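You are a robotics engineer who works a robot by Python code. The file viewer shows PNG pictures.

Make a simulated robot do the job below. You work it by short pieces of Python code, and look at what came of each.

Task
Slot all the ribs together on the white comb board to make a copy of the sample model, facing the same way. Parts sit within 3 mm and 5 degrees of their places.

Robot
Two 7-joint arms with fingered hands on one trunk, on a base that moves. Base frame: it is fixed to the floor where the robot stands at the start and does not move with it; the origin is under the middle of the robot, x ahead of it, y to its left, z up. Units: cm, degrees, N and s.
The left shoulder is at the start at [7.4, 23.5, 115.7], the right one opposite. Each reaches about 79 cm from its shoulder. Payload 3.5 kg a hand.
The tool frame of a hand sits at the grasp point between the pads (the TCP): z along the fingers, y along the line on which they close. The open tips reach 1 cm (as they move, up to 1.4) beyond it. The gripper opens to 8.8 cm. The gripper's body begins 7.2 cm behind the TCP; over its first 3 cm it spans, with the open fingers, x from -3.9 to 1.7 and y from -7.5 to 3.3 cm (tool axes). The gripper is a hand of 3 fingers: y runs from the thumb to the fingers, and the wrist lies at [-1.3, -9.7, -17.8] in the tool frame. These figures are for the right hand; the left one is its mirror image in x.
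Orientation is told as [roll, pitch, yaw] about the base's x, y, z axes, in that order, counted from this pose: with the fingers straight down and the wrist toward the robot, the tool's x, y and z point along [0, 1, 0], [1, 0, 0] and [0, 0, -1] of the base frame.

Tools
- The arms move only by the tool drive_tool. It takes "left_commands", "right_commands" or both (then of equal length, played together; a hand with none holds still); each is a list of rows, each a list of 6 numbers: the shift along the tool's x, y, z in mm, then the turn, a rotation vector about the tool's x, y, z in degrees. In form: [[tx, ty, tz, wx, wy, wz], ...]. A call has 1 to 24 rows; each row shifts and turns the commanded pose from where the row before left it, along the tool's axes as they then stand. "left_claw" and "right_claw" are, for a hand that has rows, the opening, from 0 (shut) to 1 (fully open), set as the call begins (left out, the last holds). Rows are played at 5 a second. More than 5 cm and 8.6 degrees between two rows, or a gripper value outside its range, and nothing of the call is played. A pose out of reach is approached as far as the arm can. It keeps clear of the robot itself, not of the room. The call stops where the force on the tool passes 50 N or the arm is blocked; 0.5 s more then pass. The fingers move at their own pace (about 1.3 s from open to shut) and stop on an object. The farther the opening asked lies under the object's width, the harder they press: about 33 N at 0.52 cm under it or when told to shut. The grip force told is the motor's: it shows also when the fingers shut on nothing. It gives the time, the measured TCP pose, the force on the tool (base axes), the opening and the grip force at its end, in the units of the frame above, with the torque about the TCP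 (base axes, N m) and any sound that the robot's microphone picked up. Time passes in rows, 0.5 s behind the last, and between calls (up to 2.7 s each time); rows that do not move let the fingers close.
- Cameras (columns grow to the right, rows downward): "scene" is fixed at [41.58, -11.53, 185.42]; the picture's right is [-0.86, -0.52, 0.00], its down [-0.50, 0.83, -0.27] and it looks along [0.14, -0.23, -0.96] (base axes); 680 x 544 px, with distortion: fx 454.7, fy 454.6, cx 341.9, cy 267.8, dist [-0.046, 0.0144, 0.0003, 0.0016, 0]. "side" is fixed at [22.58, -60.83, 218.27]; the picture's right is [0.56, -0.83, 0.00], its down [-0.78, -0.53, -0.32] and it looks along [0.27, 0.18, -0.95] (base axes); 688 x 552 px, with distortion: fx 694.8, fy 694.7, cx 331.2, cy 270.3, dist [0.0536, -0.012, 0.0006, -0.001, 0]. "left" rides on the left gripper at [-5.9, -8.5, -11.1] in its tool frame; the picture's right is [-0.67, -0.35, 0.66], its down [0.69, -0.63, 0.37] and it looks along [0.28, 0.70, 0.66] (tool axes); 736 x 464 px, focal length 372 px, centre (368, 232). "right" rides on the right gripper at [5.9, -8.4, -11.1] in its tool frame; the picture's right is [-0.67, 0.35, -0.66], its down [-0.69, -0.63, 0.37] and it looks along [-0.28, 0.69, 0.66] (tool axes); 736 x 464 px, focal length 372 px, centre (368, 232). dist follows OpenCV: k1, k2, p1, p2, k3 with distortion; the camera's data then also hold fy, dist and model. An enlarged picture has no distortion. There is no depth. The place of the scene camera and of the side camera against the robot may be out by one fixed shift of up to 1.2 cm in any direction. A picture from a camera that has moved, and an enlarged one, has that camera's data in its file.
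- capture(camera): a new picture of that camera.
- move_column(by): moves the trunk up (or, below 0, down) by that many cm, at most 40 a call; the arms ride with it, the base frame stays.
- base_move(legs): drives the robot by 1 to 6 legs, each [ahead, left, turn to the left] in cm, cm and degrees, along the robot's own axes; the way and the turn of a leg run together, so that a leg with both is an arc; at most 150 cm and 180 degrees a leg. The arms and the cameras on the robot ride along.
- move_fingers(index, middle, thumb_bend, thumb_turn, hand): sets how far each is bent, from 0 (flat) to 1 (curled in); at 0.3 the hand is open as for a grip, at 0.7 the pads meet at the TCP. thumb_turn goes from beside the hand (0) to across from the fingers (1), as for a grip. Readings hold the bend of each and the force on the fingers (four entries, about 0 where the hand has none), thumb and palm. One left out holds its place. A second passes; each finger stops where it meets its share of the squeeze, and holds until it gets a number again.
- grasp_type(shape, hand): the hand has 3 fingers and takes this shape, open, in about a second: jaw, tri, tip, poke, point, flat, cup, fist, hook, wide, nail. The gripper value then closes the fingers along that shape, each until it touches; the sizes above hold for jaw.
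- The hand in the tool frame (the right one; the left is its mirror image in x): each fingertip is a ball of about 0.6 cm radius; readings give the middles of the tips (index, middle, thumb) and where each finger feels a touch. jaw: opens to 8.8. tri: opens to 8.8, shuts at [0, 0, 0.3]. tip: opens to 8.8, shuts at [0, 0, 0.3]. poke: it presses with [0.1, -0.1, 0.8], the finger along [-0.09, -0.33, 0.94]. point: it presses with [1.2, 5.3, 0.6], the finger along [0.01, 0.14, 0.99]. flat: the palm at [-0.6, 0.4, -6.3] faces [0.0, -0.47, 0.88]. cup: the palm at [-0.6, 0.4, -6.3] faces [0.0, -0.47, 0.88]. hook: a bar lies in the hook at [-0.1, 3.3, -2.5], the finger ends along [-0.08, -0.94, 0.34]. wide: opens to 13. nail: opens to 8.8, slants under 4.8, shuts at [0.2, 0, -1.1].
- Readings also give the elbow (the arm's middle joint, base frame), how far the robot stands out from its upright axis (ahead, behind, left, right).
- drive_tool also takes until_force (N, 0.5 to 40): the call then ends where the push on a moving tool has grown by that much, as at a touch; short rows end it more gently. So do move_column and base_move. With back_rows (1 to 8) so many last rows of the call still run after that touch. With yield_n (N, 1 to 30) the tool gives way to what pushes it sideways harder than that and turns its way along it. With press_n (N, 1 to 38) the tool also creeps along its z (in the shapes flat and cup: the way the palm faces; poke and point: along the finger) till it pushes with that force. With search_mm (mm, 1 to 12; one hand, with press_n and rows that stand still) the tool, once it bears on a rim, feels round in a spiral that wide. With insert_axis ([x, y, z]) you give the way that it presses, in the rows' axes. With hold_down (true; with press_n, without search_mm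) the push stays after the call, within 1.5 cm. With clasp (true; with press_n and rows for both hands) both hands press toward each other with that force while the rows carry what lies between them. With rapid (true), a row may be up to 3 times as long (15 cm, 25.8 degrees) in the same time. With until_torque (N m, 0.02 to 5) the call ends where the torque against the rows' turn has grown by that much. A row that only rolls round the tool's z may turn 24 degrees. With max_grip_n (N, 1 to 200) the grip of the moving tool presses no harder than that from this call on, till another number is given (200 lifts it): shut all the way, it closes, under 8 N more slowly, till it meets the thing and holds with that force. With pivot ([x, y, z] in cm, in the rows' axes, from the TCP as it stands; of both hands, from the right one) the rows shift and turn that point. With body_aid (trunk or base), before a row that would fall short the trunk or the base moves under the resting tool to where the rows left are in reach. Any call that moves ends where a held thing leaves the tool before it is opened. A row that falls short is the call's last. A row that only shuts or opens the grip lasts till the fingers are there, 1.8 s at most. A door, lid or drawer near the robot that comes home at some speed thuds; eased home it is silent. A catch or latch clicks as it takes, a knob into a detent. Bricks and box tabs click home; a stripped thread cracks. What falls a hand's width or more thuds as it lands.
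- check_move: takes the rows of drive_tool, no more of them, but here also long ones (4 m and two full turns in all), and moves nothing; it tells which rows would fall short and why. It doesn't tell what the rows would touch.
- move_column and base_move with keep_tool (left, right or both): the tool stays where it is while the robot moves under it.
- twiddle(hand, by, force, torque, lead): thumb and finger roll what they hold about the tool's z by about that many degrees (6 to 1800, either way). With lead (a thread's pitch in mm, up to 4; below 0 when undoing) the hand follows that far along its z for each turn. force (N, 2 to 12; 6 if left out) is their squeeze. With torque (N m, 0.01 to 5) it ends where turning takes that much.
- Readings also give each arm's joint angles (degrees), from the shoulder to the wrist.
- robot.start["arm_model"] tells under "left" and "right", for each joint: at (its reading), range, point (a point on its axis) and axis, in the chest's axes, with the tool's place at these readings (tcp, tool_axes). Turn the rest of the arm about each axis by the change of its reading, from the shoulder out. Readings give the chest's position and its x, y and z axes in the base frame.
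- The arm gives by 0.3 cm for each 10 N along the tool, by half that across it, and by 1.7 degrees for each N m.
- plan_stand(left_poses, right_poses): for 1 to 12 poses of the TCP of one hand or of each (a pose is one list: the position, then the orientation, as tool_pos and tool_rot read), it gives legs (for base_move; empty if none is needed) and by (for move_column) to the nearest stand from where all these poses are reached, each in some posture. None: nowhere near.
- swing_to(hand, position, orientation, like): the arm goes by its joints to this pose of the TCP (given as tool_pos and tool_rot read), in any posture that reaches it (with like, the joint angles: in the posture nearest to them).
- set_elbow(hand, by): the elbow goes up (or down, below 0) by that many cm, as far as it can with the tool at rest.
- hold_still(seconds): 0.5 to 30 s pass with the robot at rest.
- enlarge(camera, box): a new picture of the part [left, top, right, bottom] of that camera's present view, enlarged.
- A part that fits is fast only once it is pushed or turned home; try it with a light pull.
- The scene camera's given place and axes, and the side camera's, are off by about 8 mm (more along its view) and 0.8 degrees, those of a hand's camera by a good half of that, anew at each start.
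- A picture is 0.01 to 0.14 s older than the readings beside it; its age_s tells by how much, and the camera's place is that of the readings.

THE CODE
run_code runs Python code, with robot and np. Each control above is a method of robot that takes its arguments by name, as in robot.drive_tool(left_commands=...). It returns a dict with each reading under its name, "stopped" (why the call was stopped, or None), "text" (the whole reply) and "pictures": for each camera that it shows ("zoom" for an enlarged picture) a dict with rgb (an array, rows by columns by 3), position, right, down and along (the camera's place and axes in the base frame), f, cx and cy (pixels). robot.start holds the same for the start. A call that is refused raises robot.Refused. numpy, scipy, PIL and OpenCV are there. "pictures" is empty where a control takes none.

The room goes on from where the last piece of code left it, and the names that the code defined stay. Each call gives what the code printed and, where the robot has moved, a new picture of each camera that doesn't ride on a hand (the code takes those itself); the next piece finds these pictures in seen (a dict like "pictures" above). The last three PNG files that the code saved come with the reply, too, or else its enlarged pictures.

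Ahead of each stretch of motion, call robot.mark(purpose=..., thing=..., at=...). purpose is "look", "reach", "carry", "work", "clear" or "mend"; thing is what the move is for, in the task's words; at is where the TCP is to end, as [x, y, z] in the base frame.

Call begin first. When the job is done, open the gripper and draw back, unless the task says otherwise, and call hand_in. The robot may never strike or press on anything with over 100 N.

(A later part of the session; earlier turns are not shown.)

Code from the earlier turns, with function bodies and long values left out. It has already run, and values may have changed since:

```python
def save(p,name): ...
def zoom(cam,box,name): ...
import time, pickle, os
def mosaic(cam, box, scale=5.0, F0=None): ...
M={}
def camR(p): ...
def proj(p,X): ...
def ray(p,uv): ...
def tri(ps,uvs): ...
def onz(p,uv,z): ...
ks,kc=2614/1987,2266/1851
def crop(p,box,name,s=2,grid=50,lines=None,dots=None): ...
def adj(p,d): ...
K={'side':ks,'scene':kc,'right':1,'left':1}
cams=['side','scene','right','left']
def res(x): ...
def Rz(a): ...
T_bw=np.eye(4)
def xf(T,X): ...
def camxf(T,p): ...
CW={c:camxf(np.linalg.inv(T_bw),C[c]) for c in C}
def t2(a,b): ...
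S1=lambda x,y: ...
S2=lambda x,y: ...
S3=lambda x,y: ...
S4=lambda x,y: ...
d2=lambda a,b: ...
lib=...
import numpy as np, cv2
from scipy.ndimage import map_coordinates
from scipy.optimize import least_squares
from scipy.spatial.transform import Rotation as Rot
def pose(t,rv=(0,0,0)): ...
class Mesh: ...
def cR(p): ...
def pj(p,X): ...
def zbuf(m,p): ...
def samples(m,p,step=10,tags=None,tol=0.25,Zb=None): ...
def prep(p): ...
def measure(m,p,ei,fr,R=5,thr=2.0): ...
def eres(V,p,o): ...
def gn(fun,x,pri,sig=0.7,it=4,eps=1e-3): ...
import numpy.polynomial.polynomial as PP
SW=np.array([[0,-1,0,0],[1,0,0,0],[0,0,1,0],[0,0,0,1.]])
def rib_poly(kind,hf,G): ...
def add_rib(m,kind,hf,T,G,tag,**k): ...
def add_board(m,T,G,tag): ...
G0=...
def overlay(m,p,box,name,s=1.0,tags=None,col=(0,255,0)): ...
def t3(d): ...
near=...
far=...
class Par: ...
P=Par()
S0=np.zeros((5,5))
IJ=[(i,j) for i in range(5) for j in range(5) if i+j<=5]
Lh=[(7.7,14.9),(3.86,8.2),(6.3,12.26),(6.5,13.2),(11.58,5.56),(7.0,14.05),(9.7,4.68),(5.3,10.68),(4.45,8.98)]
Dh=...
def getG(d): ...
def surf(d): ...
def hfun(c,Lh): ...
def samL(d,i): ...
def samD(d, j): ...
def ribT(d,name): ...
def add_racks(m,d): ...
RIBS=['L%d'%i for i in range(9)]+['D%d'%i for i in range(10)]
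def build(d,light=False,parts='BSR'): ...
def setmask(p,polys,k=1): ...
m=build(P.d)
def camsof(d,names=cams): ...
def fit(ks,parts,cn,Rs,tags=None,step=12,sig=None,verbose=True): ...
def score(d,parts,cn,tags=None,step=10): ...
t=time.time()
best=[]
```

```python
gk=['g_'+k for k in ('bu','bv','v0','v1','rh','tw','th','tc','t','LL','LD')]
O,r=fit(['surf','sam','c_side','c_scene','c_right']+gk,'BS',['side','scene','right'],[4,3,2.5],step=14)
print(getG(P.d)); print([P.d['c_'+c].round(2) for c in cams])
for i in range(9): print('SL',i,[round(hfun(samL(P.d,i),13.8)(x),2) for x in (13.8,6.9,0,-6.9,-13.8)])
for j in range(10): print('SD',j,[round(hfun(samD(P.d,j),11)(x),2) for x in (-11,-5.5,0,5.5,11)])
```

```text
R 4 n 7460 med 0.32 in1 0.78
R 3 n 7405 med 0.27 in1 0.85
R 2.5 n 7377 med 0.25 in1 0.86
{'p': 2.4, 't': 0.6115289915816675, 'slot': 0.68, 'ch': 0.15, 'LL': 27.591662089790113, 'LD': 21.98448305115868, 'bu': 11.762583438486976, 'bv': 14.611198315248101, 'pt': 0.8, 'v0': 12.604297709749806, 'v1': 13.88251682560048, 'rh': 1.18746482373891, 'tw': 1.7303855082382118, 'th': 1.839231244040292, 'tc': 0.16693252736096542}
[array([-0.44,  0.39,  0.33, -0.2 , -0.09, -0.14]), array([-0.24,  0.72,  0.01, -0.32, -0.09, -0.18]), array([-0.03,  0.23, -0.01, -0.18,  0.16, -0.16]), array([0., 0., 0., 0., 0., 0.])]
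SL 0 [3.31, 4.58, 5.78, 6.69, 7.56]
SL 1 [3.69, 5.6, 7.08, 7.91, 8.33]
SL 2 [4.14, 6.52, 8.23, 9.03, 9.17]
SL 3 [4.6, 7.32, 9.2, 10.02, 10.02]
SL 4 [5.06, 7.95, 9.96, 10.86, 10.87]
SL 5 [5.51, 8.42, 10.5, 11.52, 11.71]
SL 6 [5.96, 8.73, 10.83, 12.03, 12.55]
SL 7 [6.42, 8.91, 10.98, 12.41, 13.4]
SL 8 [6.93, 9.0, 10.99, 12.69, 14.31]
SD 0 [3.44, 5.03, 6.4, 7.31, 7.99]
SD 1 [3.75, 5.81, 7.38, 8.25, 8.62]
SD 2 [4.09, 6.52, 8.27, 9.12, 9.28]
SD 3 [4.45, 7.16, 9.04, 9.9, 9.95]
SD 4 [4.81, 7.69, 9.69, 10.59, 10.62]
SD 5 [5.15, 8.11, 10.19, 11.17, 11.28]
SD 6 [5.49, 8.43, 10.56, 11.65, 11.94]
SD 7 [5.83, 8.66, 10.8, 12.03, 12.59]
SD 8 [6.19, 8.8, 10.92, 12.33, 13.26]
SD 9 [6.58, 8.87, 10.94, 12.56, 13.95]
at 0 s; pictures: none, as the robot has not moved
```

```python
flip=lambda c: np.array(c)*np.array([1,-1,1,-1,1])
cand={}
for n in RIBS:
    i=int(n[1:]); 
    if n[0]=='L': a,b=Lh[i]; ends=np.array([a,b])-0.6; cs=[samL(P.d,k) for k in range(9)]
    else: a,b=Dh[i]; ends=np.array([b,a])-0.6; cs=[samD(P.d,k) for k in range(10)]
    L=[]
    for k,c in enumerate(cs):
        for fl in (0,1):
            cc=flip(c) if fl else c; L.append((np.abs(PP.polyval(np.array([-1,1.]),cc)-ends).sum(),k,fl,cc))
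    L.sort(key=lambda a:a[0]); cand[n]=L[0]; print(n,[(round(l[0],2),l[1],l[2]) for l in L[:3]])
    P.d['h'+n]=L[0][3].copy(); P.mu['h'+n]=L[0][3].copy()
for c in cams: P.mu['c_'+c]=P.d['c_'+c].copy()
t=time.time()
O,r=fit(['lr','dr','c_left'],'R',cams,[7,5],step=20)
O,r=fit(['lr','dr','c_left','c_right']+RIBS+['h'+n for n in RIBS],'R',cams,[6,5,4,3],step=14)
print(time.time()-t)
print(P.d['lr'].round(2),P.d['dr'].round(2))
xs=np.linspace(-1,1,9)
for n in RIBS:
    cs=[samL(P.d,k) for k in range(9)] if n[0]=='L' else [samD(P.d,k) for k in range(10)]
    L=sorted([(np.sqrt(np.mean((PP.polyval(xs,flip(c) if fl else c)-PP.polyval(xs,P.d['h'+n]))**2)),k,fl) for k,c in enumerate(cs) for fl in (0,1)])
    print(n,P.d[n].round(2),PP.polyval(xs[::2],P.d['h'+n]).round(2),[(round(l[0],2),l[1],l[2]) for l in L[:2]])
```

```text
L0 [(np.float64(0.18), 8, 1), (np.float64(1.58), 7, 1), (np.float64(2.89), 6, 1)]
L1 [(np.float64(0.09), 0, 1), (np.float64(1.16), 1, 1), (np.float64(2.44), 2, 1)]
L2 [(np.float64(0.24), 5, 1), (np.float64(1.15), 6, 1), (np.float64(1.42), 4, 1)]
L3 [(np.float64(0.11), 6, 1), (np.float64(1.27), 5, 1), (np.float64(1.32), 7, 1)]
L4 [(np.float64(0.21), 4, 0), (np.float64(1.29), 5, 0), (np.float64(1.32), 3, 0)]
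L5 [(np.float64(0.07), 7, 1), (np.float64(1.34), 6, 1), (np.float64(1.4), 8, 1)]
L6 [(np.float64(0.12), 2, 0), (np.float64(1.16), 1, 0), (np.float64(1.44), 3, 0)]
L7 [(np.float64(0.16), 3, 1), (np.float64(1.16), 4, 1), (np.float64(1.48), 2, 1)]
L8 [(np.float64(0.21), 1, 1), (np.float64(1.07), 2, 1), (np.float64(1.36), 0, 1)]
D0 [(np.float64(0.29), 9, 1), (np.float64(0.82), 8, 1), (np.float64(1.84), 7, 1)]
D1 [(np.float64(0.31), 6, 1), (np.float64(0.69), 5, 1), (np.float64(1.3), 7, 1)]
D2 [(np.float64(0.25), 7, 0), (np.float64(0.76), 6, 0), (np.float64(1.25), 8, 0)]
D3 [(np.float64(0.32), 4, 1), (np.float64(0.7), 3, 1), (np.float64(1.33), 5, 1)]
D4 [(np.float64(0.61), 0, 1), (np.float64(1.55), 1, 1), (np.float64(2.55), 2, 1)]
D5 [(np.float64(0.65), 5, 1), (np.float64(0.93), 4, 1), (np.float64(1.38), 3, 1)]
D6 [(np.float64(0.28), 1, 0), (np.float64(0.72), 2, 0), (np.float64(1.22), 0, 0)]
D7 [(np.float64(0.23), 1, 0), (np.float64(0.71), 0, 0), (np.float64(1.23), 2, 0)]
D8 [(np.float64(0.42), 3, 1), (np.float64(0.61), 2, 1), (np.float64(1.44), 4, 1)]
D9 [(np.float64(0.35), 8, 1), (np.float64(0.67), 7, 1), (np.float64(1.44), 9, 1)]
R 7 n 5524 med 0.82 in1 0.57
R 5 n 5284 med 0.58 in1 0.69
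R 6 n 7884 med 0.39 in1 0.72
R 5 n 7843 med 0.36 in1 0.75
R 4 n 7710 med 0.32 in1 0.78
R 3 n 7580 med 0.29 in1 0.81
19.05304718017578
[ 3.940e+00  3.049e+01  5.100e-01 -1.000e-02  1.420e+01  1.120e+01] [ 4.540e+00 -3.050e+01  4.300e-01 -2.000e-02  1.294e+01  1.140e+01]
L0 [ 0.05 -0.   -0.   -0.03] [ 6.89  9.   10.95 12.65 14.24] [(np.float64(0.04), 8, 1), (np.float64(0.38), 7, 1)]
L1 [ 0.06 -0.   -0.05 -0.04] [3.2  4.55 5.72 6.65 7.45] [(np.float64(0.07), 0, 1), (np.float64(1.1), 1, 1)]
L2 [0.05 0.02 0.01 0.04] [ 5.48  8.4  10.46 11.45 11.65] [(np.float64(0.05), 5, 1), (np.float64(0.54), 6, 1)]
L3 [0.07 0.05 0.02 0.23] [ 5.93  8.71 10.81 12.   12.52] [(np.float64(0.03), 6, 1), (np.float64(0.45), 7, 1)]
L4 [ 0.07  0.02 -0.03  0.02] [10.82 10.79  9.92  7.89  4.97] [(np.float64(0.07), 4, 0), (np.float64(0.66), 5, 0)]
L5 [ 0.08  0.01  0.   -0.05] [ 6.38  8.85 10.89 12.31 13.35] [(np.float64(0.08), 7, 1), (np.float64(0.37), 6, 1)]
L6 [ 0.07  0.01  0.01 -0.12] [9.1  8.93 8.13 6.42 4.07] [(np.float64(0.1), 2, 0), (np.float64(0.87), 1, 0)]
L7 [ 0.06 -0.03 -0.05 -0.22] [4.59 7.27 9.15 9.96 9.98] [(np.float64(0.05), 3, 1), (np.float64(0.77), 4, 1)]
L8 [ 0.06 -0.01 -0.04 -0.15] [3.69 5.55 7.01 7.86 8.28] [(np.float64(0.05), 1, 1), (np.float64(0.99), 0, 1)]
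D0 [-0.11 -0.05 -0.28 -0.22] [14.36 12.89 11.15  9.    6.58] [(np.float64(0.25), 9, 1), (np.float64(0.55), 8, 1)]
D1 [-0.12 -0.05 -0.37 -0.22] [12.36 12.01 10.83  8.58  5.54] [(np.float64(0.15), 7, 1), (np.float64(0.28), 6, 1)]
D2 [0.07 0.05 0.15 0.57] [ 6.    8.8  10.93 12.16 12.75] [(np.float64(0.14), 7, 0), (np.float64(0.22), 8, 0)]
D3 [-0.06  0.15 -0.44  1.23] [10.91 10.76  9.83  7.8   4.93] [(np.float64(0.17), 4, 1), (np.float64(0.35), 5, 1)]
D4 [ 0.08 -0.02  0.02  0.32] [8.1  7.43 6.5  5.13 3.54] [(np.float64(0.11), 0, 1), (np.float64(0.69), 1, 1)]
D5 [-0.13 -0.08 -0.24 -0.12] [11.65 11.44 10.4   8.23  5.14] [(np.float64(0.22), 5, 1), (np.float64(0.24), 6, 1)]
D6 [-0.14 -0.04 -0.12  1.32] [3.98 6.22 7.83 8.55 8.61] [(np.float64(0.33), 1, 0), (np.float64(0.46), 2, 0)]
D7 [ 0.07  0.06 -0.11  0.63] [4.28 6.19 7.68 8.48 8.78] [(np.float64(0.34), 1, 0), (np.float64(0.49), 2, 0)]
D8 [ 0.12 -0.02  0.01  0.05] [10.26 10.22  9.35  7.39  4.62] [(np.float64(0.28), 3, 1), (np.float64(0.32), 4, 1)]
D9 [-0.03 -0.07 -0.05 -0.23] [13.79 12.8  11.3   9.09  6.37] [(np.float64(0.24), 9, 1), (np.float64(0.39), 8, 1)]
at 0 s; pictures: none, as the robot has not moved
```

```python
Cc=camsof(P.d); m=build(P.d)
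a=overlay(m,Cc['side'],np.array([1420,1380,2500,2380]),None,0.9); b=overlay(m,Cc['scene'],np.array([1320,240,2140,1140]),None,1.0)
save(np.hstack([a,b]),'c.png')
def t3(d):
    X,e=tri([Cc[c] for c in d],[np.array(d[c])*K[c] for c in d]); return X.round(2),np.abs(e).max()
for sd,sc in [((1421,1070),(1116,598)),((1383,1103),(1188,583)),((1322,1195),(1224,690)),((1290,1240),(1260,729)),((1262,1270),(1297,739)),((1243,1287),(1340,722)),((1206,1330),(1380,753)),((1163,1391),(1408,817)),((1133,1423),(1451,826))]: print('dark left',t3({'side':sd,'scene':sc}))
for sd,sc in [((1872,1323),(1367,219)),((1826,1372),(1400,269)),((1753,1447),(1425,368)),((1754,1466),(1473,331)),((1705,1520),(1504,387)),((1696,1548),(1552,369)),((1623,1618),(1565,477)),((1590,1660),(1600,503)),((1591,1686),(1663,457)),((1580,1722),(1718,442))]: print('dark right',t3({'side':sd,'scene':sc}))
```

```text
dark left (array([ 15.07, -19.57,   7.03]), np.float64(0.4))
dark left (array([ 10.32, -19.54,  13.05]), np.float64(0.0))
dark left (array([  7.92, -19.5 ,   5.01]), np.float64(0.3))
dark left (array([  5.63, -19.55,   3.34]), np.float64(2.2))
dark left (array([  3.2 , -19.51,   4.93]), np.float64(1.0))
dark left (array([  0.79, -19.59,   9.25]), np.float64(0.3))
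dark left (array([ -1.77, -19.49,   9.  ]), np.float64(0.2))
dark left (array([ -4.1 , -19.44,   4.57]), np.float64(0.4))
dark left (array([ -6.58, -19.42,   6.57]), np.float64(1.1))
dark right (array([ 15.06, -41.55,  14.29]), np.float64(0.3))
dark right (array([ 12.71, -41.43,  12.43]), np.float64(1.4))
dark right (array([ 10.3 , -41.54,   6.18]), np.float64(0.1))
dark right (array([  7.85, -41.49,  11.11]), np.float64(0.1))
dark right (array([  5.41, -41.47,   8.48]), np.float64(0.2))
dark right (array([  3.04, -41.47,  11.85]), np.float64(0.9))
dark right (array([  0.72, -41.59,   4.38]), np.float64(1.1))
dark right (array([ -1.68, -41.54,   4.11]), np.float64(1.2))
dark right (array([ -4.17, -41.51,  10.37]), np.float64(0.7))
dark right (array([ -6.51, -41.64,  13.48]), np.float64(1.8))
at 0 s; pictures: c.png
```

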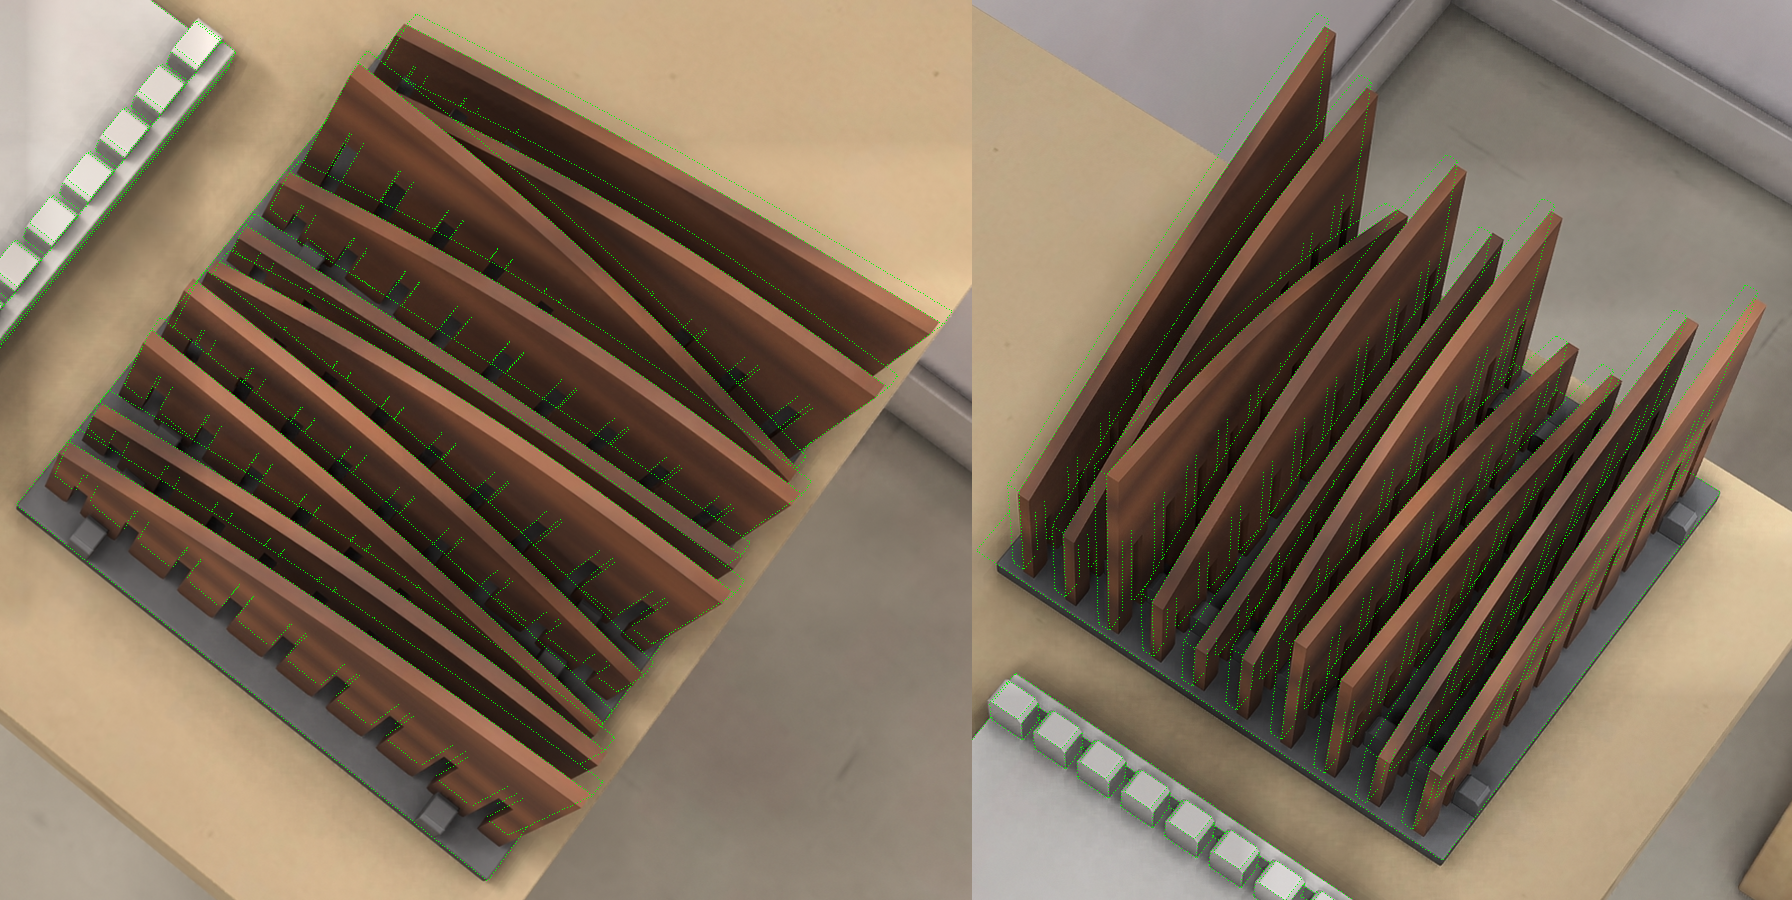

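```python
def rib_poly(kind,hf,G):
    th=G['slot']/2; ch=G['ch']
    if kind=='L':
        Lh=G['LL']/2; cs=(np.arange(10)-4.5)*G['p']; P=[(-Lh,0),(Lh,0),(Lh,hf(Lh))]; use=[1,1,1]; cr=[1,1,1]
        for c in cs[::-1]:
            hc=hf(c)*G['sfL']+G['soL']
            P+=[(c+th+ch,hf(c+th+ch)),(c+th,hf(c+th)-ch*1.3),(c+th,hc),(c-th,hc),(c-th,hf(c-th)-ch*1.3),(c-th-ch,hf(c-th-ch))]; use+=[0,1,1,1,0,1]; cr+=[0]*6
        P+=[(-Lh,hf(-Lh))]; use+=[1]; cr+=[1]
    else:
        Lh=G['LD']/2; cs=(np.arange(9)-4)*G['p']; P=[(-Lh,0)]; use=[1]; cr=[1]
        for c in cs:
            hc=hf(c)*G['sfD']+G['soD']
            P+=[(c-th-ch,0),(c-th,ch*1.3),(c-th,hc),(c+th,hc),(c+th,ch*1.3),(c+th+ch,0)]; use+=[0,1,1,1,0,1]; cr+=[0]*6
        P+=[(Lh,0)]; use+=[1]; cr+=[1]
        xs=np.linspace(Lh,-Lh,11); P+=[(x,hf(x)) for x in xs]; use+=[1]*11; cr+=[1]+[0]*9+[1]
    return P,use,cr
for k,v in dict(sfL=0.45,soL=0,sfD=0.4,soD=0).items(): P.add('g_'+k,v,0.1)
P.add('dr',[3.98,-30.5,0.5,0,12.4,11.3],0.3)
asg={'D0':(9,1),'D1':(6,1),'D2':(7,0),'D3':(4,1),'D4':(0,1),'D5':(5,1),'D6':(2,0),'D7':(1,0),'D8':(3,1),'D9':(8,1)}
for n,(k,fl) in asg.items():
    c=samD(P.d,k); c=flip(c) if fl else c; P.add('h'+n,c,[1,1,1,0.5,0.3]); P.add(n,[0,0,0,0],[0.2,0.1,0.3,1.0])
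Dn=[n for n in RIBS if n[0]=='D']
O,r=fit(['dr'],'R',['side','scene'],[6,4],tags=lambda t:t[0] in 'Dd',step=20)
O,r=fit(['dr']+Dn+['h'+n for n in Dn],'R',['side','scene'],[5,4,3],tags=lambda t:t[0] in 'Dd',step=12)
def report(names=RIBS):
    xs=np.linspace(-1,1,9)
    for n in names:
        cs=[samL(P.d,k) for k in range(9)] if n[0]=='L' else [samD(P.d,k) for k in range(10)]
        L=sorted([(np.sqrt(np.mean((PP.polyval(xs,flip(c) if fl else c)-PP.polyval(xs,P.d['h'+n]))**2)),k,fl) for k,c in enumerate(cs) for fl in (0,1)])
        print(n,P.d[n].round(2),PP.polyval(xs[::2],P.d['h'+n]).round(2),[(float(round(l[0],2)),l[1],l[2]) for l in L[:2]])
np.set_printoptions(suppress=True,linewidth=170)
print(P.d['dr'].round(2)); report(Dn)
Cc=camsof(P.d); m=build(P.d)
a=overlay(m,Cc['side'],np.array([1420,1780,2120,2380]),None,1.3); b=overlay(m,Cc['left'],np.array([250,0,1007,780]),None,1.0)
save(np.hstack([a,b]),'c.png')
```

```text
R 6 n 1767 med 0.31 in1 0.87
R 4 n 1771 med 0.31 in1 0.9
R 5 n 3014 med 0.17 in1 0.92
R 4 n 2985 med 0.16 in1 0.94
R 3 n 2976 med 0.16 in1 0.95
[  3.97 -30.49   0.47   0.02  12.5   11.39]
D0 [-0.01 -0.   -0.02  0.11] [13.99 12.59 10.94  8.89  6.57] [(0.02, 9, 1), (0.34, 8, 1)]
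D1 [ 0.   -0.   -0.01  0.03] [12.04 11.74 10.65  8.49  5.54] [(0.08, 6, 1), (0.3, 7, 1)]
D2 [-0.02 -0.01 -0.01  0.18] [ 5.84  8.64 10.79 12.03 12.61] [(0.01, 7, 0), (0.33, 8, 0)]
D3 [-0.01 -0.02 -0.04 -0.  ] [10.71 10.69  9.79  7.74  4.83] [(0.08, 4, 1), (0.44, 5, 1)]
D4 [-0.01 -0.02 -0.01 -0.09] [8.1  7.43 6.48 5.11 3.48] [(0.09, 0, 1), (0.71, 1, 1)]
D5 [ 0.   -0.01 -0.02  0.  ] [11.41 11.31 10.33  8.21  5.21] [(0.12, 5, 1), (0.32, 6, 1)]
D6 [-0.01 -0.02  0.    0.12] [4.14 6.56 8.32 9.18 9.36] [(0.05, 2, 0), (0.63, 3, 0)]
D7 [-0.02 -0.02 -0.06  0.03] [3.83 5.9  7.45 8.33 8.71] [(0.08, 1, 0), (0.67, 2, 0)]
D8 [-0.01 -0.02 -0.03 -0.06] [10.14 10.11  9.24  7.3   4.53] [(0.17, 3, 1), (0.42, 4, 1)]
D9 [-0.01 -0.03 -0.01 -0.16] [13.57 12.62 11.16  9.    6.31] [(0.2, 9, 1), (0.25, 8, 1)]
at 0 s; pictures: c.png
```

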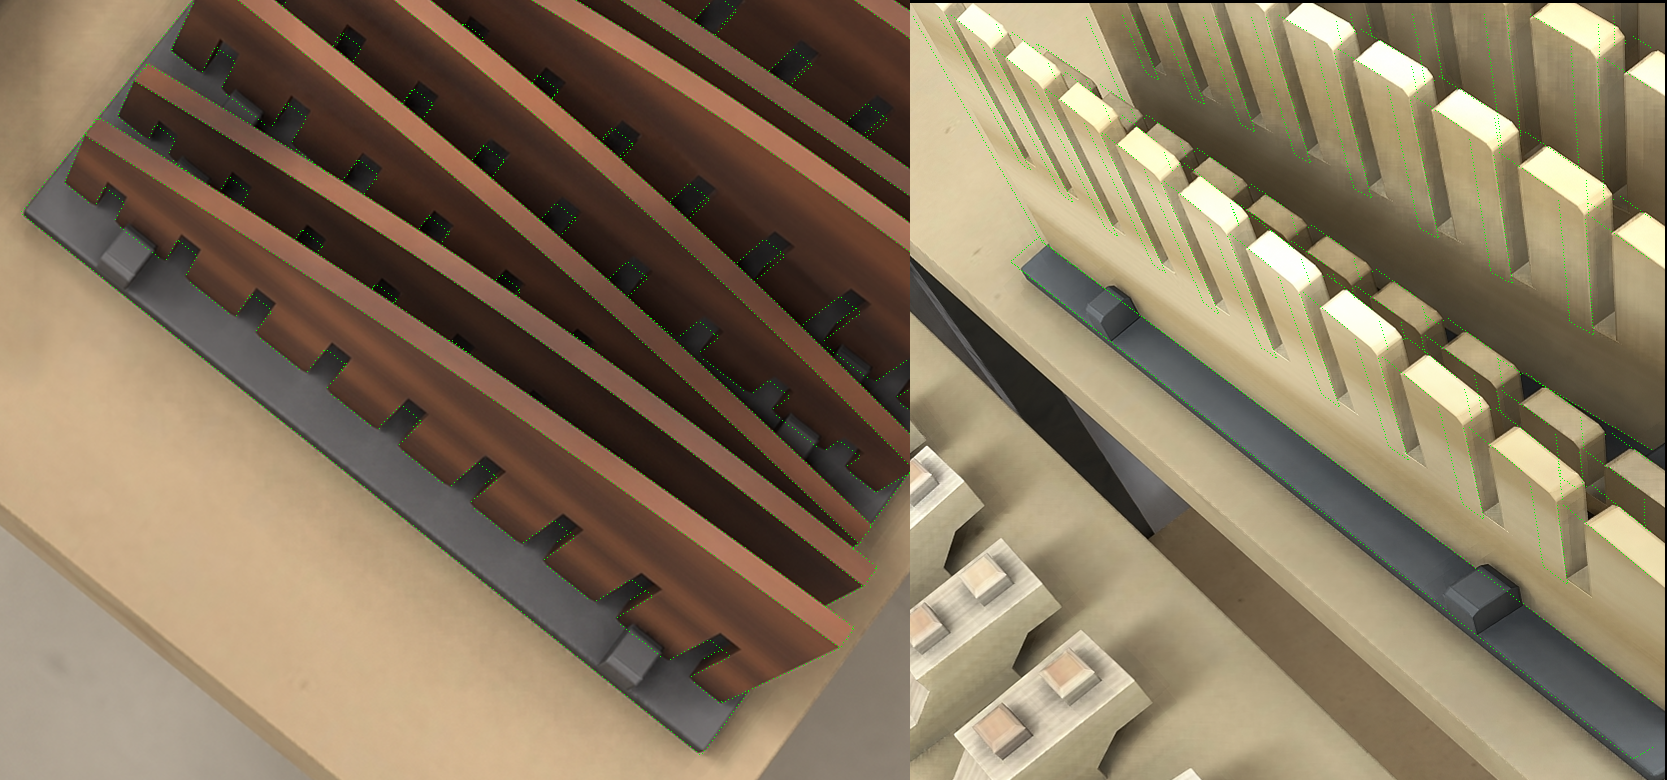

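```python
Cc=camsof(P.d)
TL=ribT(P.d,'L0'); hf=hfun(P.d['hL0'],13.8)
Xs=[np.array([3.94+14.2,30.49+11.2,0.51]),xf(TL,[13.8,0.3,0]),xf(TL,[-10.8-0.34,0.3,hf(-11.14)-0.2]),xf(TL,[-10.8+0.34,0.3,hf(-10.46)-0.2]),xf(TL,[-8.4-0.34,0.3,hf(-8.74)-0.2]),xf(TL,[-1.2-0.34,0.3,hf(-1.54)-0.2]),xf(TL,[6-0.34,0.3,hf(5.66)-0.2])]
print(proj(CW['left'],np.array(Xs)).round())
us=np.array([(362,268),(390,245),(926,523),(896,502),(831,447),(587,252),(399,99)])
s=least_squares(lambda d:np.r_[(proj(adj(CW['left'],d),np.array(Xs))-us).ravel()/2,d/0.6],np.zeros(6),loss='soft_l1'); print(s.x.round(2),s.fun.round(1))
P.add('c_left',s.x,1.0)
fit(['c_left'],'R',['left'],[6,4,3],step=12)
gk2=gk+['g_'+k for k in ('sfL','soL','sfD','soD','slot')]
allk=['surf','sam','lr','dr']+['c_'+c for c in cams]+gk2+RIBS+['h'+n for n in RIBS]
for k in gk2: P.sg[k][:]=0.3
t=time.time(); O,r=fit(allk,'BSR',cams,[5,4,3,2.5,2.5],step=14); print(time.time()-t)
print({k:round(v,3) for k,v in getG(P.d).items()}); print([P.d['c_'+c].round(2) for c in cams]); print(P.d['sam'].round(2),P.d['lr'].round(2),P.d['dr'].round(2)); report()
```

```text
[[350. 269.]
 [381. 249.]
 [885. 517.]
 [859. 495.]
 [794. 441.]
 [563. 252.]
 [383. 108.]]
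[ 0.91  0.13 -0.39  0.06  0.17  0.05] [-0.9 -0.8  1.   0.6 -0.2  0.8  0.7 -0.2 -0.7 -0.4  0.1 -1.1  0.1  1.3  1.5  0.2 -0.6  0.1  0.3  0.1]
R 6 n 889 med 0.32 in1 0.88
R 4 n 860 med 0.28 in1 0.91
R 3 n 848 med 0.27 in1 0.93
R 5 n 16708 med 0.26 in1 0.81
R 4 n 16535 med 0.23 in1 0.85
R 3 n 16615 med 0.21 in1 0.87
R 2.5 n 16637 med 0.19 in1 0.89
R 2.5 n 16637 med 0.19 in1 0.89
43.31959581375122
{'p': 2.4, 't': 0.61, 'slot': 0.661, 'ch': 0.15, 'LL': 27.594, 'LD': 21.985, 'bu': 11.733, 'bv': 14.624, 'pt': 0.8, 'v0': 12.601, 'v1': 13.886, 'rh': 1.135, 'tw': 1.737, 'th': 1.779, 'tc': 0.174, 'sfL': 0.492, 'soL': 0.026, 'sfD': 0.499, 'soD': 0.03}
[array([-0.57,  0.45,  0.29, -0.23, -0.13, -0.15]), array([-0.33,  0.6 , -0.03, -0.27, -0.13, -0.15]), array([-0.07,  0.23,  0.03, -0.13,  0.18, -0.16]), array([ 0.85,  0.17, -0.46, -0.08,  0.1 ,  0.08])]
[37.01 -0.   13.78  0.02] [ 3.94 30.5   0.47  0.03 14.19 11.21] [  3.99 -30.5    0.37   0.02  12.52  11.39]
L0 [ 0.05 -0.   -0.    0.05] [ 6.89  9.   10.96 12.67 14.24] [(0.05, 8, 1), (0.38, 7, 1)]
L1 [ 0.06 -0.   -0.05  0.03] [3.21 4.56 5.73 6.66 7.44] [(0.07, 0, 1), (1.09, 1, 1)]
L2 [ 0.04  0.01 -0.    0.08] [ 5.51  8.38 10.48 11.47 11.67] [(0.05, 5, 1), (0.54, 6, 1)]
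L3 [ 0.05  0.01 -0.02  0.11] [ 5.96  8.7  10.8  12.   12.54] [(0.04, 6, 1), (0.46, 7, 1)]
L4 [ 0.05  0.01 -0.04  0.09] [10.84 10.82  9.95  7.9   4.99] [(0.06, 4, 0), (0.65, 5, 0)]
L5 [ 0.05  0.01 -0.01  0.04] [ 6.41  8.89 10.93 12.36 13.37] [(0.05, 7, 1), (0.39, 6, 1)]
L6 [ 0.05  0.    0.   -0.05] [9.13 8.96 8.15 6.43 4.08] [(0.09, 2, 0), (0.88, 1, 0)]
L7 [ 0.04 -0.03 -0.06 -0.16] [4.61 7.29 9.18 9.98 9.98] [(0.04, 3, 1), (0.77, 4, 1)]
L8 [ 0.04 -0.02 -0.05 -0.11] [3.69 5.57 7.03 7.88 8.28] [(0.04, 1, 1), (1.0, 0, 1)]
D0 [-0.01 -0.01 -0.03  0.06] [13.98 12.58 10.93  8.87  6.55] [(0.02, 9, 1), (0.32, 8, 1)]
D1 [-0.01 -0.02  0.    0.02] [12.   11.7  10.62  8.46  5.52] [(0.03, 6, 1), (0.34, 7, 1)]
D2 [-0.01 -0.01 -0.02  0.06] [ 5.87  8.68 10.84 12.07 12.66] [(0.03, 7, 0), (0.3, 8, 0)]
D3 [-0.01 -0.02 -0.03  0.04] [10.68 10.63  9.75  7.7   4.82] [(0.03, 4, 1), (0.49, 5, 1)]
D4 [-0.01 -0.02 -0.   -0.  ] [8.06 7.37 6.43 5.08 3.45] [(0.03, 0, 1), (0.77, 1, 1)]
D5 [-0.01 -0.01 -0.01  0.04] [11.35 11.23 10.26  8.14  5.18] [(0.04, 5, 1), (0.4, 6, 1)]
D6 [-0.01 -0.02  0.    0.05] [4.14 6.55 8.32 9.18 9.36] [(0.04, 2, 0), (0.64, 3, 0)]
D7 [-0.01 -0.01 -0.03  0.02] [3.82 5.87 7.44 8.32 8.72] [(0.06, 1, 0), (0.7, 2, 0)]
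D8 [-0.01 -0.02 -0.01 -0.  ] [10.05  9.99  9.14  7.21  4.49] [(0.06, 3, 1), (0.54, 4, 1)]
D9 [-0.01 -0.02 -0.   -0.05] [13.38 12.45 11.01  8.87  6.23] [(0.09, 8, 1), (0.26, 9, 1)]
at 0 s; pictures: none, as the robot has not moved
```

```python
asg.update({'L0':(8,1),'L1':(0,1),'L2':(5,1),'L3':(6,1),'L4':(4,0),'L5':(7,1),'L6':(2,0),'L7':(3,1),'L8':(1,1)})
pickle.dump((P.d,P.mu,P.sg,asg),open('P0.pkl','wb'))
Cc=camsof(P.d)
# bench -> base from the priors of the four cameras
def Tof(p): T=np.eye(4); T[:3,:3]=camR(p).T; T[:3,3]=p['position']; return T
def dT(A,B): D=np.linalg.inv(A)@B; return np.r_[D[:3,3],np.degrees(Rot.from_matrix(D[:3,:3]).as_rotvec())]
def rs(x):
    T=T_bw@pose(x[:3],[0,0,x[3]]); r=[]
    for c in cams:
        e=dT(Tof(M[c]),T@Tof(Cc[c])); r+=list(e/(np.array([.8,.8,1,.5,.5,.5]) if c in('side','scene') else np.array([.3,.3,.3,.3,.3,.3])))
    return r
s=least_squares(rs,np.zeros(4)); print(s.x.round(2),np.array(s.fun).reshape(4,6).round(1))
T_bw=T_bw@pose(s.x[:3],[0,0,s.x[3]]); print(T_bw.round(3))
R0=np.array([[0,1,0],[1,0,0],[0,0,-1.]]).T
def toolT(pos,rpy): T=np.eye(4); T[:3,:3]=Rot.from_euler('xyz',rpy,degrees=True).as_matrix()@R0; T[:3,3]=pos; return T
def rpyof(T): return Rot.from_matrix(T[:3,:3]@R0.T).as_euler('xyz',degrees=True)
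AM=robot.start['arm_model']
def fk(h,q,pts=False):
    a=AM[h]; T=np.eye(4); Pn=[]
    for i in range(7):
        ax=np.array(a['axis'][i]); p=np.array(a['point'][i]); Pn.append(xf(T,p))
        R=cv2.Rodrigues(ax/np.linalg.norm(ax)*np.radians(q[i]-a['at'][i]))[0]; J=np.eye(4); J[:3,:3]=R; J[:3,3]=p-R@p; T=T@J
    E=np.eye(4); u,_,v=np.linalg.svd(np.array(a['tool_axes']).T); E[:3,:3]=u@v; E[:3,3]=a['tcp']
    return (T@E,np.array(Pn)) if pts else T@E
def chestT(r): T=np.eye(4); T[:3,:3]=np.array(r['chest axes']).T; T[:3,3]=r['chest position']; return T
for h in ('left','right'):
    T,Pn=fk(h,robot.start[h+'_joint angles'],True); Tc=chestT(robot.start); print((Tc@T)[:3,3].round(2),rpyof(Tc@T).round(1),xf(Tc,Pn).round(1).tolist())
for uv in [(385,535),(355,490),(375,440),(410,418),(480,450)]:
    p=robot.start['pictures']['scene']; print(uv,onz(p,uv,30).round(1))
def Wp(u,v,z,yaw): T=T_bw@toolT([u,v,z],[0,0,yaw]); return list(T[:3,3].round(2))+list(rpyof(T).round(2))
rp=[Wp(5.5,40,10,90),Wp(5.5,21,6,90),Wp(5.5,40,24,90),Wp(9.6,-1.5,10,0),Wp(-9.6,-1.5,5,0),Wp(9.6,-1.5,24,0),Wp(-9.6,-1.5,20,0)]
lp=[Wp(2.5,30.5,9,-90),Wp(2.5,25.7,22,-90),Wp(0,-1.5,9,0),Wp(-4.8,-1.5,22,0)]
r=robot.plan_stand(right_poses=rp); print(r['text'])
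r=robot.plan_stand(right_poses=rp,left_poses=lp); print(r['text'])
```

```text
[-0.15 -0.16  0.2   0.21] [[-0.7  0.2 -0.6 -0.4 -0.6  0.1]
 [ 0.8  1.6 -0.5 -0.  -0.4  0.1]
 [ 0.4  0.2 -1.1 -0.9 -0.4 -0.8]
 [ 0.4 -0.9  1.7 -0.9  0.3 -0.6]]
[[  0.995   0.095   0.     60.332]
 [ -0.095   0.995   0.    -36.894]
 [  0.      0.      1.     84.696]
 [  0.      0.      0.      1.   ]]
[ 53.32  20.24 111.19] [-0.1 -0.1  0.1] [[5.2, 17.3, 114.4], [7.4, 23.5, 115.7], [13.4, 30.2, 116.0], [29.5, 44.0, 117.9], [35.7, 37.8, 121.8], [43.6, 21.5, 128.9], [46.9, 21.5, 124.6]]
[ 42.94 -15.85 111.24] [ 0.1 -0.1  0. ] [[5.2, -17.3, 114.4], [7.4, -23.3, 116.5], [12.3, -30.3, 119.4], [25.8, -44.8, 127.2], [29.9, -36.3, 128.6], [33.2, -17.1, 129.0], [36.5, -17.1, 124.6]]
(385, 535) [ 9.1 17.  30. ]
(355, 490) [23.3 10.9 30. ]
(375, 440) [25.3 -5.  30. ]
(410, 418) [ 18.9 -16.7  30. ]
(480, 450) [ -4.9 -19.7  30. ]
legs: [[22.5, 7.5, 0.0]]
by: 0.0
legs: None
by: None
at 0 s; pictures: scene, side
```

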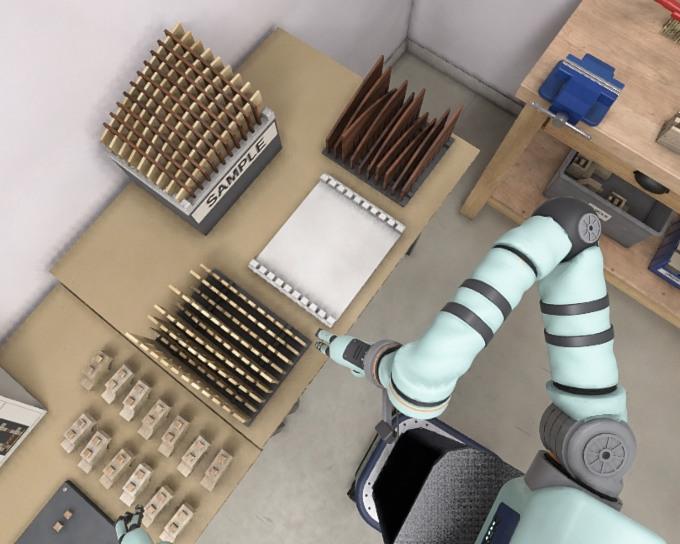

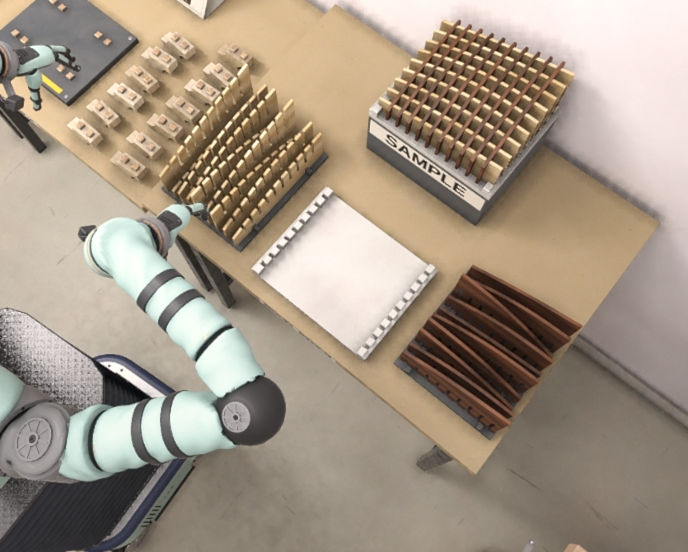

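```python
def fkJ(h,q):
    a=AM[h]; R=np.eye(3); t=np.zeros(3); ax=[];pn=[]
    for i in range(7):
        w=AX[h][i]; p=PT[h][i]; ax.append(R@w); pn.append(R@p+t)
        Ri=cv2.Rodrigues(w*np.radians(q[i]-a['at'][i]))[0]; t=R@(p-Ri@p)+t; R=R@Ri
    T=np.eye(4); T[:3,:3]=R@EE[h][:3,:3]; T[:3,3]=R@EE[h][:3,3]+t
    ax=np.array(ax);pn=np.array(pn); J=np.vstack([np.cross(ax,T[:3,3]-pn).T,ax.T*20])
    return T,J,pn
AX={h:np.array(AM[h]['axis'])/np.linalg.norm(AM[h]['axis'],axis=1)[:,None] for h in AM}; PT={h:np.array(AM[h]['point']) for h in AM}; EE={h:fk(h,AM[h]['at']) for h in AM}
RG=np.array(AM['left']['range'])
def ik(h,Tt,q0,it=25):
    q=np.array(q0,float); mid=RG.mean(1); half=(RG[:,1]-RG[:,0])/2
    for k in range(it):
        T,J,pn=fkJ(h,q); e=np.r_[Tt[:3,3]-T[:3,3],20*cv2.Rodrigues(Tt[:3,:3]@T[:3,:3].T)[0].ravel()]
        Ji=J.T@np.linalg.inv(J@J.T+0.5*np.eye(6)); z=(q-mid)/half; g=-0.15*z**7*(k<it-6)
        dq=Ji@e+(np.eye(7)-np.linalg.pinv(J)@J)@g; dq*=min(1,0.25/max(np.abs(dq).max(),1e-9))
        q=np.clip(q+np.degrees(dq),RG[:,0]+1,RG[:,1]-1)
    T,J,pn=fkJ(h,q); e=np.r_[Tt[:3,3]-T[:3,3],20*cv2.Rodrigues(Tt[:3,:3]@T[:3,:3].T)[0].ravel()]
    return q,np.linalg.norm(e),np.linalg.svd(J)[1][-1],pn
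Tc0=chestT(robot.start)
def track(h,stand,poses,q0=None,dz=0,show=False,T0=None):
    Tr=pose([stand[0],stand[1],-T_bw[2,3]+dz],[0,0,stand[2]])@Tc0; Ti=np.linalg.inv(Tr)
    q=np.array(q0 if q0 is not None else AM[h]['at']); prev=fk(h,q); out=[]
    for (u,v,z,yaw) in poses:
        Tt=Ti@toolT([u,v,z],[0,0,yaw]); rv=Rot.from_matrix(Tt[:3,:3]@prev[:3,:3].T).as_rotvec()
        for a in (0.25,0.5,0.75):
            Tm=np.eye(4); Tm[:3,3]=prev[:3,3]*(1-a)+Tt[:3,3]*a; Tm[:3,:3]=Rot.from_rotvec(rv*a).as_matrix()@prev[:3,:3]; q=ik(h,Tm,q,8)[0]
        q,e,sv,pn=ik(h,Tt,q); prev=Tt; mg=np.minimum(q-RG[:,0],RG[:,1]-q).min(); out.append((e,sv,mg))
        if show: print(h,(u,v,z,yaw),q.round(),'err %.2f sv %.1f margin %.0f'%(e,sv,mg),'elbow',xf(Tr,pn[3]).round())
    return np.array(out)
print('start stand',xf(np.linalg.inv(T_bw),[0,0,0]))
rL=[(5.5,40,24,90),(5.5,40,10,90),(5.5,40,24,90),(9.6,-1.5,22,0),(9.6,-1.5,10,0),(5.5,21,22,90),(5.5,21,6,90),(-9.6,-1.5,18,0),(-9.6,-1.5,5,0)]
lL=[(2.5,30.5,22,-90),(2.5,30.5,9,-90),(0,-1.5,22,0),(0,-1.5,9,0),(2.5,25.7,8,-90),(-4.8,-1.5,8,0)]
track('right',(-46,22,0),rL,show=True); track('left',(-46,22,0),lL,show=True)
rR=[(2.5,30.5,22,-45),(2.5,30.5,22,-90),(2.5,30.5,9,-90),(0,-1.5,22,0),(0,-1.5,9,0)]
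track('right',(-46,30,0),rR,show=True)
```

```text
start stand [-63.55695039  31.01061139 -84.69615117]
right (5.5, 40, 24, 90) [ 113.    4.  -68.   28.  -86.   85. -171.] err 27.33 sv 2.2 margin 1 elbow [-12.  12.  37.]
right (5.5, 40, 10, 90) [  98.    3.  -70.   37.  -90.   70. -171.] err 25.59 sv 3.3 margin 1 elbow [-11.  10.  29.]
right (5.5, 40, 24, 90) [ 113.    3.  -66.   26.  -88.   86. -171.] err 27.84 sv 1.9 margin 1 elbow [-12.  12.  37.]
right (9.6, -1.5, 22, 0) [ 112.   77.  -94.  108. -122.   71. -139.] err 0.00 sv 7.9 margin 33 elbow [-20. -23.  43.]
right (9.6, -1.5, 10, 0) [ 101.   72. -102.  109. -136.   58. -120.] err 0.00 sv 6.6 margin 28 elbow [-18. -22.  39.]
right (5.5, 21, 22, 90) [  98.   42.  -67.   75.  -86.   81. -171.] err 24.73 sv 6.8 margin 1 elbow [-10.  -9.  36.]
right (5.5, 21, 6, 90) [  83.   37.  -72.   76.  -90.   66. -171.] err 24.86 sv 6.4 margin 1 elbow [-10. -10.  27.]
right (-9.6, -1.5, 18, 0) [ 101.  100.  -83.  143. -136.   83. -121.] err 7.14 sv 7.8 margin 1 elbow [-31. -29.  41.]
right (-9.6, -1.5, 5, 0) [  82.   87.  -97.  143. -163.   80. -103.] err 5.77 sv 7.0 margin 1 elbow [-25. -28.  35.]
left (2.5, 30.5, 22, -90) [  74.   45.  -32.   95.  132. -108.    6.] err 0.00 sv 9.5 margin 32 elbow [-12.  59.  26.]
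left (2.5, 30.5, 9, -90) [ 58.  40. -33.  97. 116. -99.  -6.] err 0.00 sv 9.7 margin 47 elbow [-15.  59.  17.]
left (0, -1.5, 22, 0) [ 115.   -6.  -65.   57.   96. -114.  121.] err 0.00 sv 6.5 margin 17 elbow [-14.  28.  36.]
left (0, -1.5, 9, 0) [105.  -9. -79.  58.  85. -99. 123.] err 0.00 sv 6.7 margin 14 elbow [-14.  28.  30.]
left (2.5, 25.7, 8, -90) [ 78.  48. -66.  95. 119. -67. -15.] err 0.00 sv 7.6 margin 45 elbow [-12.  59.  26.]
left (-4.8, -1.5, 8, 0) [ 107.   -9.  -84.   68.   90. -103.  135.] err 0.00 sv 7.9 margin 14 elbow [-14.  28.  31.]
right (2.5, 30.5, 22, -45) [ 129.   28.  -99.   91. -123.  114.  -89.] err 0.00 sv 8.9 margin 41 elbow [-13.  10.  48.]
right (2.5, 30.5, 22, -90) [ 133.   14. -112.   65. -105.  131.  -76.] err 0.00 sv 5.7 margin 33 elbow [-14.  17.  47.]
right (2.5, 30.5, 9, -90) [ 119.    9. -112.   66. -107.  118.  -60.] err 0.00 sv 6.2 margin 32 elbow [-11.  17.  39.]
right (0, -1.5, 22, 0) [ 125.  101. -110.  127. -120.   68. -144.] err 0.00 sv 7.6 margin 17 elbow [-32. -21.  43.]
right (0, -1.5, 9, 0) [  96.   95. -104.  129. -143.   54. -121.] err 0.00 sv 6.1 margin 15 elbow [-28. -21.  39.]
at 0 s; pictures: none, as the robot has not moved
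```

```python
rng=np.random.default_rng(0)
def sols(h,stand,ps,dz=0,n=40):
    Tr=pose([stand[0],stand[1],-T_bw[2,3]+dz],[0,0,stand[2]])@Tc0; Tt=np.linalg.inv(Tr)@toolT(ps[:3],[0,0,ps[3]]); out=[]
    for k in range(n):
        q0=np.array(AM[h]['at']); q0[:4]+=rng.normal(0,20,4); q0[4:]=rng.uniform(-160,160,3); q0=np.clip(q0,RG[:,0]+5,RG[:,1]-5)
        q,e,sv,pn=ik(h,Tt,q0,40)
        if e<0.05: out.append((q,sv,xf(Tr,pn[3])))
    return out
t=time.time()
for h,st,ps in [('right',(-48,28,0),(5.5,33,12,90)),('right',(-48,28,0),(0,-1.5,10,0)),('right',(-48,28,0),(0,-1.5,10,180)),('left',(-48,10,0),(5.5,33,12,90)),('left',(-48,10,0),(0,-1.5,10,180))]:
    S=sols(h,st,ps,n=24); print(h,ps,len(S))
    for q,sv,el in sorted(S,key=lambda a:(a[0][5]>0,a[0][6]))[::2]: print('   ',q.round(),round(sv,1),el.round())
print(time.time()-t)
```

```text
right (5.5, 33, 12, 90) 19
    [ 128.   20. -140.   71. -144.  -47.  -77.] 6.0 [-14.  10.  45.]
    [ 128.   21. -139.   71. -144.  -47.  -77.] 6.0 [-14.  10.  45.]
    [ 128.   21. -139.   71. -145.  -47.  -76.] 6.0 [-14.  10.  45.]
    [ 93.  32. -75.  72. 131. -66. -21.] 6.5 [-11.   0.  31.]
    [ 87.  30. -63.  72. 123. -75. -15.] 6.9 [-11.   1.  28.]
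    [  72.   15.  -31.   71.  105. -104.   -5.] 8.4 [-13.   5.  19.]
    [ 123.   26. -128.   71.   -7.   45.   91.] 6.5 [-13.   7.  43.]
    [ 113.   31. -109.   72.  -40.   48.  110.] 6.1 [-11.   3.  40.]
    [ 94.  32. -76.  72. -85.  66. 123.] 6.2 [-11.   0.  31.]
    [ 90.  31. -69.  72. -93.  71. 123.] 6.5 [-11.   0.  29.]
right (0, -1.5, 10, 0) 16
    [  46.  -12.   38.  125.   46. -148.   27.] 6.3 [-23.  12.   7.]
    [ 57.  87. -52. 125.  76. -74.  83.] 7.3 [-29. -24.  31.]
    [ 88.  91. -90. 126.  71. -61.  88.] 6.8 [-28. -22.  37.]
    [ 91.  91. -94. 126.  71. -60.  88.] 6.7 [-28. -22.  38.]
    [ 113.   88. -120.  125.   66.  -52.   93.] 5.9 [-27. -21.  42.]
    [  90.   91.  -93.  126. -141.   60. -124.] 6.7 [-28. -22.  38.]
    [  95.   91.  -98.  126. -141.   58. -122.] 6.5 [-28. -22.  39.]
    [ 100.   90. -105.  126. -141.   56. -120.] 6.3 [-28. -22.  39.]
right (0, -1.5, 10, 180) 13
    [ 105.   -9.  113.   73.    7.  145. -105.] 6.8 [-13.  17.  30.]
    [  96.   59.  -98.   73. -104.  133.  -19.] 6.2 [-15. -12.  36.]
    [  97.   59.  -98.   73. -103.  132.  -19.] 6.2 [-15. -12.  36.]
    [  99.   59. -102.   73. -100.  130.  -18.] 6.2 [-15. -11.  36.]
    [  99.   58. -102.   73. -100.  129.  -18.] 6.2 [-15. -11.  36.]
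    [ 101.   58. -106.   73.  -96.  127.  -18.] 6.3 [-15. -11.  37.]
    [ 106.   57. -115.   73.  -88.  122.  -17.] 6.3 [-15. -10.  39.]
left (5.5, 33, 12, 90) 9
    [  98.   50.  -87.   89.  134. -141. -159.] 8.8 [-13.  46.  35.]
    [  97.   50.  -86.   89.  134. -143. -158.] 8.7 [-13.  46.  35.]
    [ 111.   48. -107.   89. -130.  119.  -73.] 8.9 [-13.  43.  41.]
    [ 113.   48. -111.   89. -125.  116.  -71.] 8.8 [-13.  43.  42.]
    [ 125.   40. -131.   88. -102.   96.  -64.] 8.0 [-14.  38.  46.]
left (0, -1.5, 10, 180) 0
3.930809736251831
at 0 s; pictures: none, as the robot has not moved
```

```python
qR=[87,30,-63,72,123,-75,-15]; qR0=[70,85,-65,120,75,-70,85]
rL=[(5.5,40,26,90),(5.5,40,10.5,90),(9.6,-1.5,24,0),(9.6,-1.5,11,0),(5.5,35,20,90),(5.5,37.7,5.5,90),(-9.6,-1.5,16,0),(-9.6,-1.5,5.5,0)]
lL=[(2.5,30.5,22,-90),(2.5,30.5,9,-90),(0,-1.5,22,0),(0,-1.5,9,0),(-4.8,-1.5,8,0)]
t=time.time(); R1=[]
for u in (-50,-47,-44):
  for v in (16,20,24,28):
    for hd in (-10,0,10):
        a=track('right',(u,v,hd),rL,qR); b=track('left',(u,v,hd),lL); o=np.vstack([a,b])
        R1.append((u,v,hd,a[:,0].max(),a[:,1].min(),a[:,2].min(),b[:,0].max(),b[:,1].min(),b[:,2].min()))
R1=np.array(R1); print(time.time()-t); print(R1[(R1[:,3]<1.5)&(R1[:,6]<1.5)].round(1)); print(R1[(R1[:,3]<0.05)].round(1))
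```

```text
14.264602422714233
[[-50.   24.    0.    0.    1.6   1.2   0.    2.6   3.5]
 [-47.   28.  -10.    0.    2.7   4.7   0.    4.5  12.2]]
[[-50.   24.    0.    0.    1.6   1.2   0.    2.6   3.5]
 [-50.   28.    0.    0.    4.2   3.7  77.6   0.8   1. ]
 [-47.   28.  -10.    0.    2.7   4.7   0.    4.5  12.2]]
at 0 s; pictures: none, as the robot has not moved
```

```python
def search(h,ps,q0,us,vs,hds=(0,),top=8):
    R=[]
    for u in us:
        for v in vs:
            for hd in hds:
                a=track(h,(u,v,hd),ps,q0); R.append((u,v,hd,a[:,0].max(),a[:,1].min(),a[:,2].min()))
    R=np.array(R); R=R[R[:,3]<0.05]; R=R[np.argsort(-(R[:,4]+np.minimum(R[:,5],25)/6))]; print(R[:top].round(1)); return R
print('A');search('right',rL,qR,(-52,-49,-46,-43),(28,32,36,40,44))
print('B');search('left',lL,None,(-52,-49,-46,-43),(-8,-4,0,4,8,12,16))
rD=[(14.8,-32,26,0),(14.8,-32,11,0),(1.3,-10.8,26,90),(1.3,-10.8,13,90),(1.3,10.8,22,90),(1.3,10.8,9,90),(-6.8,-32,26,0),(-6.8,-32,11,0),(-2,-32,7,0)]
print('D');search('right',rD,qR0,(-52,-49,-46,-43),(-8,-4,0,4,8,12,16))
lD=[(10,-29,26,0),(10,-29,11,0),(1.3,-6,26,-90),(1.3,-6,13,-90),(1.3,8.4,22,-90),(1.3,8.4,9,-90),(-2,-29,22,0),(-2,-29,7,0)]
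print('C');search('left',lD,None,(-52,-49,-46,-43),(-44,-38,-32,-26,-20,-14))
X,e=tri([Cc['side'],dict(Cc['scene'],f=454.7,cx=341.9,cy=267.8)],[np.array([312,62])*ks,(46-6,411+3)]); print(X,e)
p=robot.start['pictures']['left']; pl=dict(Cc['left'],f=371.9,cx=368,cy=232)
for uv in [(372,195),(245,65),(190,60)]: 
    d=ray(pl,uv); print(uv,pl['position'].round(1),d.round(2),onz(pl,uv,X[2]).round(1))
```

```text
A
[[-49.   44.    0.    0.    7.1  23.7]
 [-52.   44.    0.    0.    6.6  27.7]
 [-52.   40.    0.    0.    6.1  22.8]
 [-52.   36.    0.    0.    4.9  17.6]
 [-49.   36.    0.    0.    4.1   9.7]
 [-49.   40.    0.    0.    3.2  14.7]
 [-52.   32.    0.    0.    3.2  11.7]
 [-49.   32.    0.    0.    3.9   5.5]]
B
[[-43.   16.    0.    0.    9.3  23.5]
 [-46.   16.    0.    0.    9.   25.5]
 [-49.   16.    0.    0.    8.3  25.7]
 [-43.   12.    0.    0.    9.1  20.1]
 [-46.   12.    0.    0.    8.9  21.3]
 [-49.   12.    0.    0.    8.5  22. ]
 [-52.   12.    0.    0.    8.   23.1]
 [-43.    8.    0.    0.    8.6  16.4]]
D
[[-52.    0.    0.    0.    5.2  14.9]
 [-52.   -4.    0.    0.    5.5  12.1]
 [-49.    8.    0.    0.    4.7  13.9]
 [-52.    4.    0.    0.    3.9  18.3]
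 [-52.   12.    0.    0.    5.   11.6]
 [-49.   16.    0.    0.    5.7   6.7]
 [-49.   -4.    0.    0.    5.5   5.6]
 [-49.   -8.    0.    0.    5.6   4. ]]
C
[[-43.  -14.    0.    0.    7.5  15.3]
 [-46.  -20.    0.    0.    7.6  10.1]
 [-49.  -20.    0.    0.    7.2  11.2]
 [-43.  -20.    0.    0.    7.5   8.9]
 [-46.  -14.    0.    0.    6.2  16.1]
 [-49.  -26.    0.    0.    6.7   5.5]
 [-52.  -20.    0.    0.    5.5  12.6]
 [-46.  -26.    0.    0.    6.8   4.2]]
[29.99135323 68.11671658 -6.28299635] [array([ 0.4, -0.7]), array([0.1, 0.1])]
(372, 195) [-19.4  49.7  36.9] [ 0.72  0.28 -0.63] [30.1 68.9 -6.3]
(245, 65) [-19.4  49.7  36.9] [ 0.93  0.27 -0.25] [142.9  96.2  -6.3]
(190, 60) [-19.4  49.7  36.9] [ 0.93  0.33 -0.15] [245.1 144.7  -6.3]
at 0 s; pictures: none, as the robot has not moved
```

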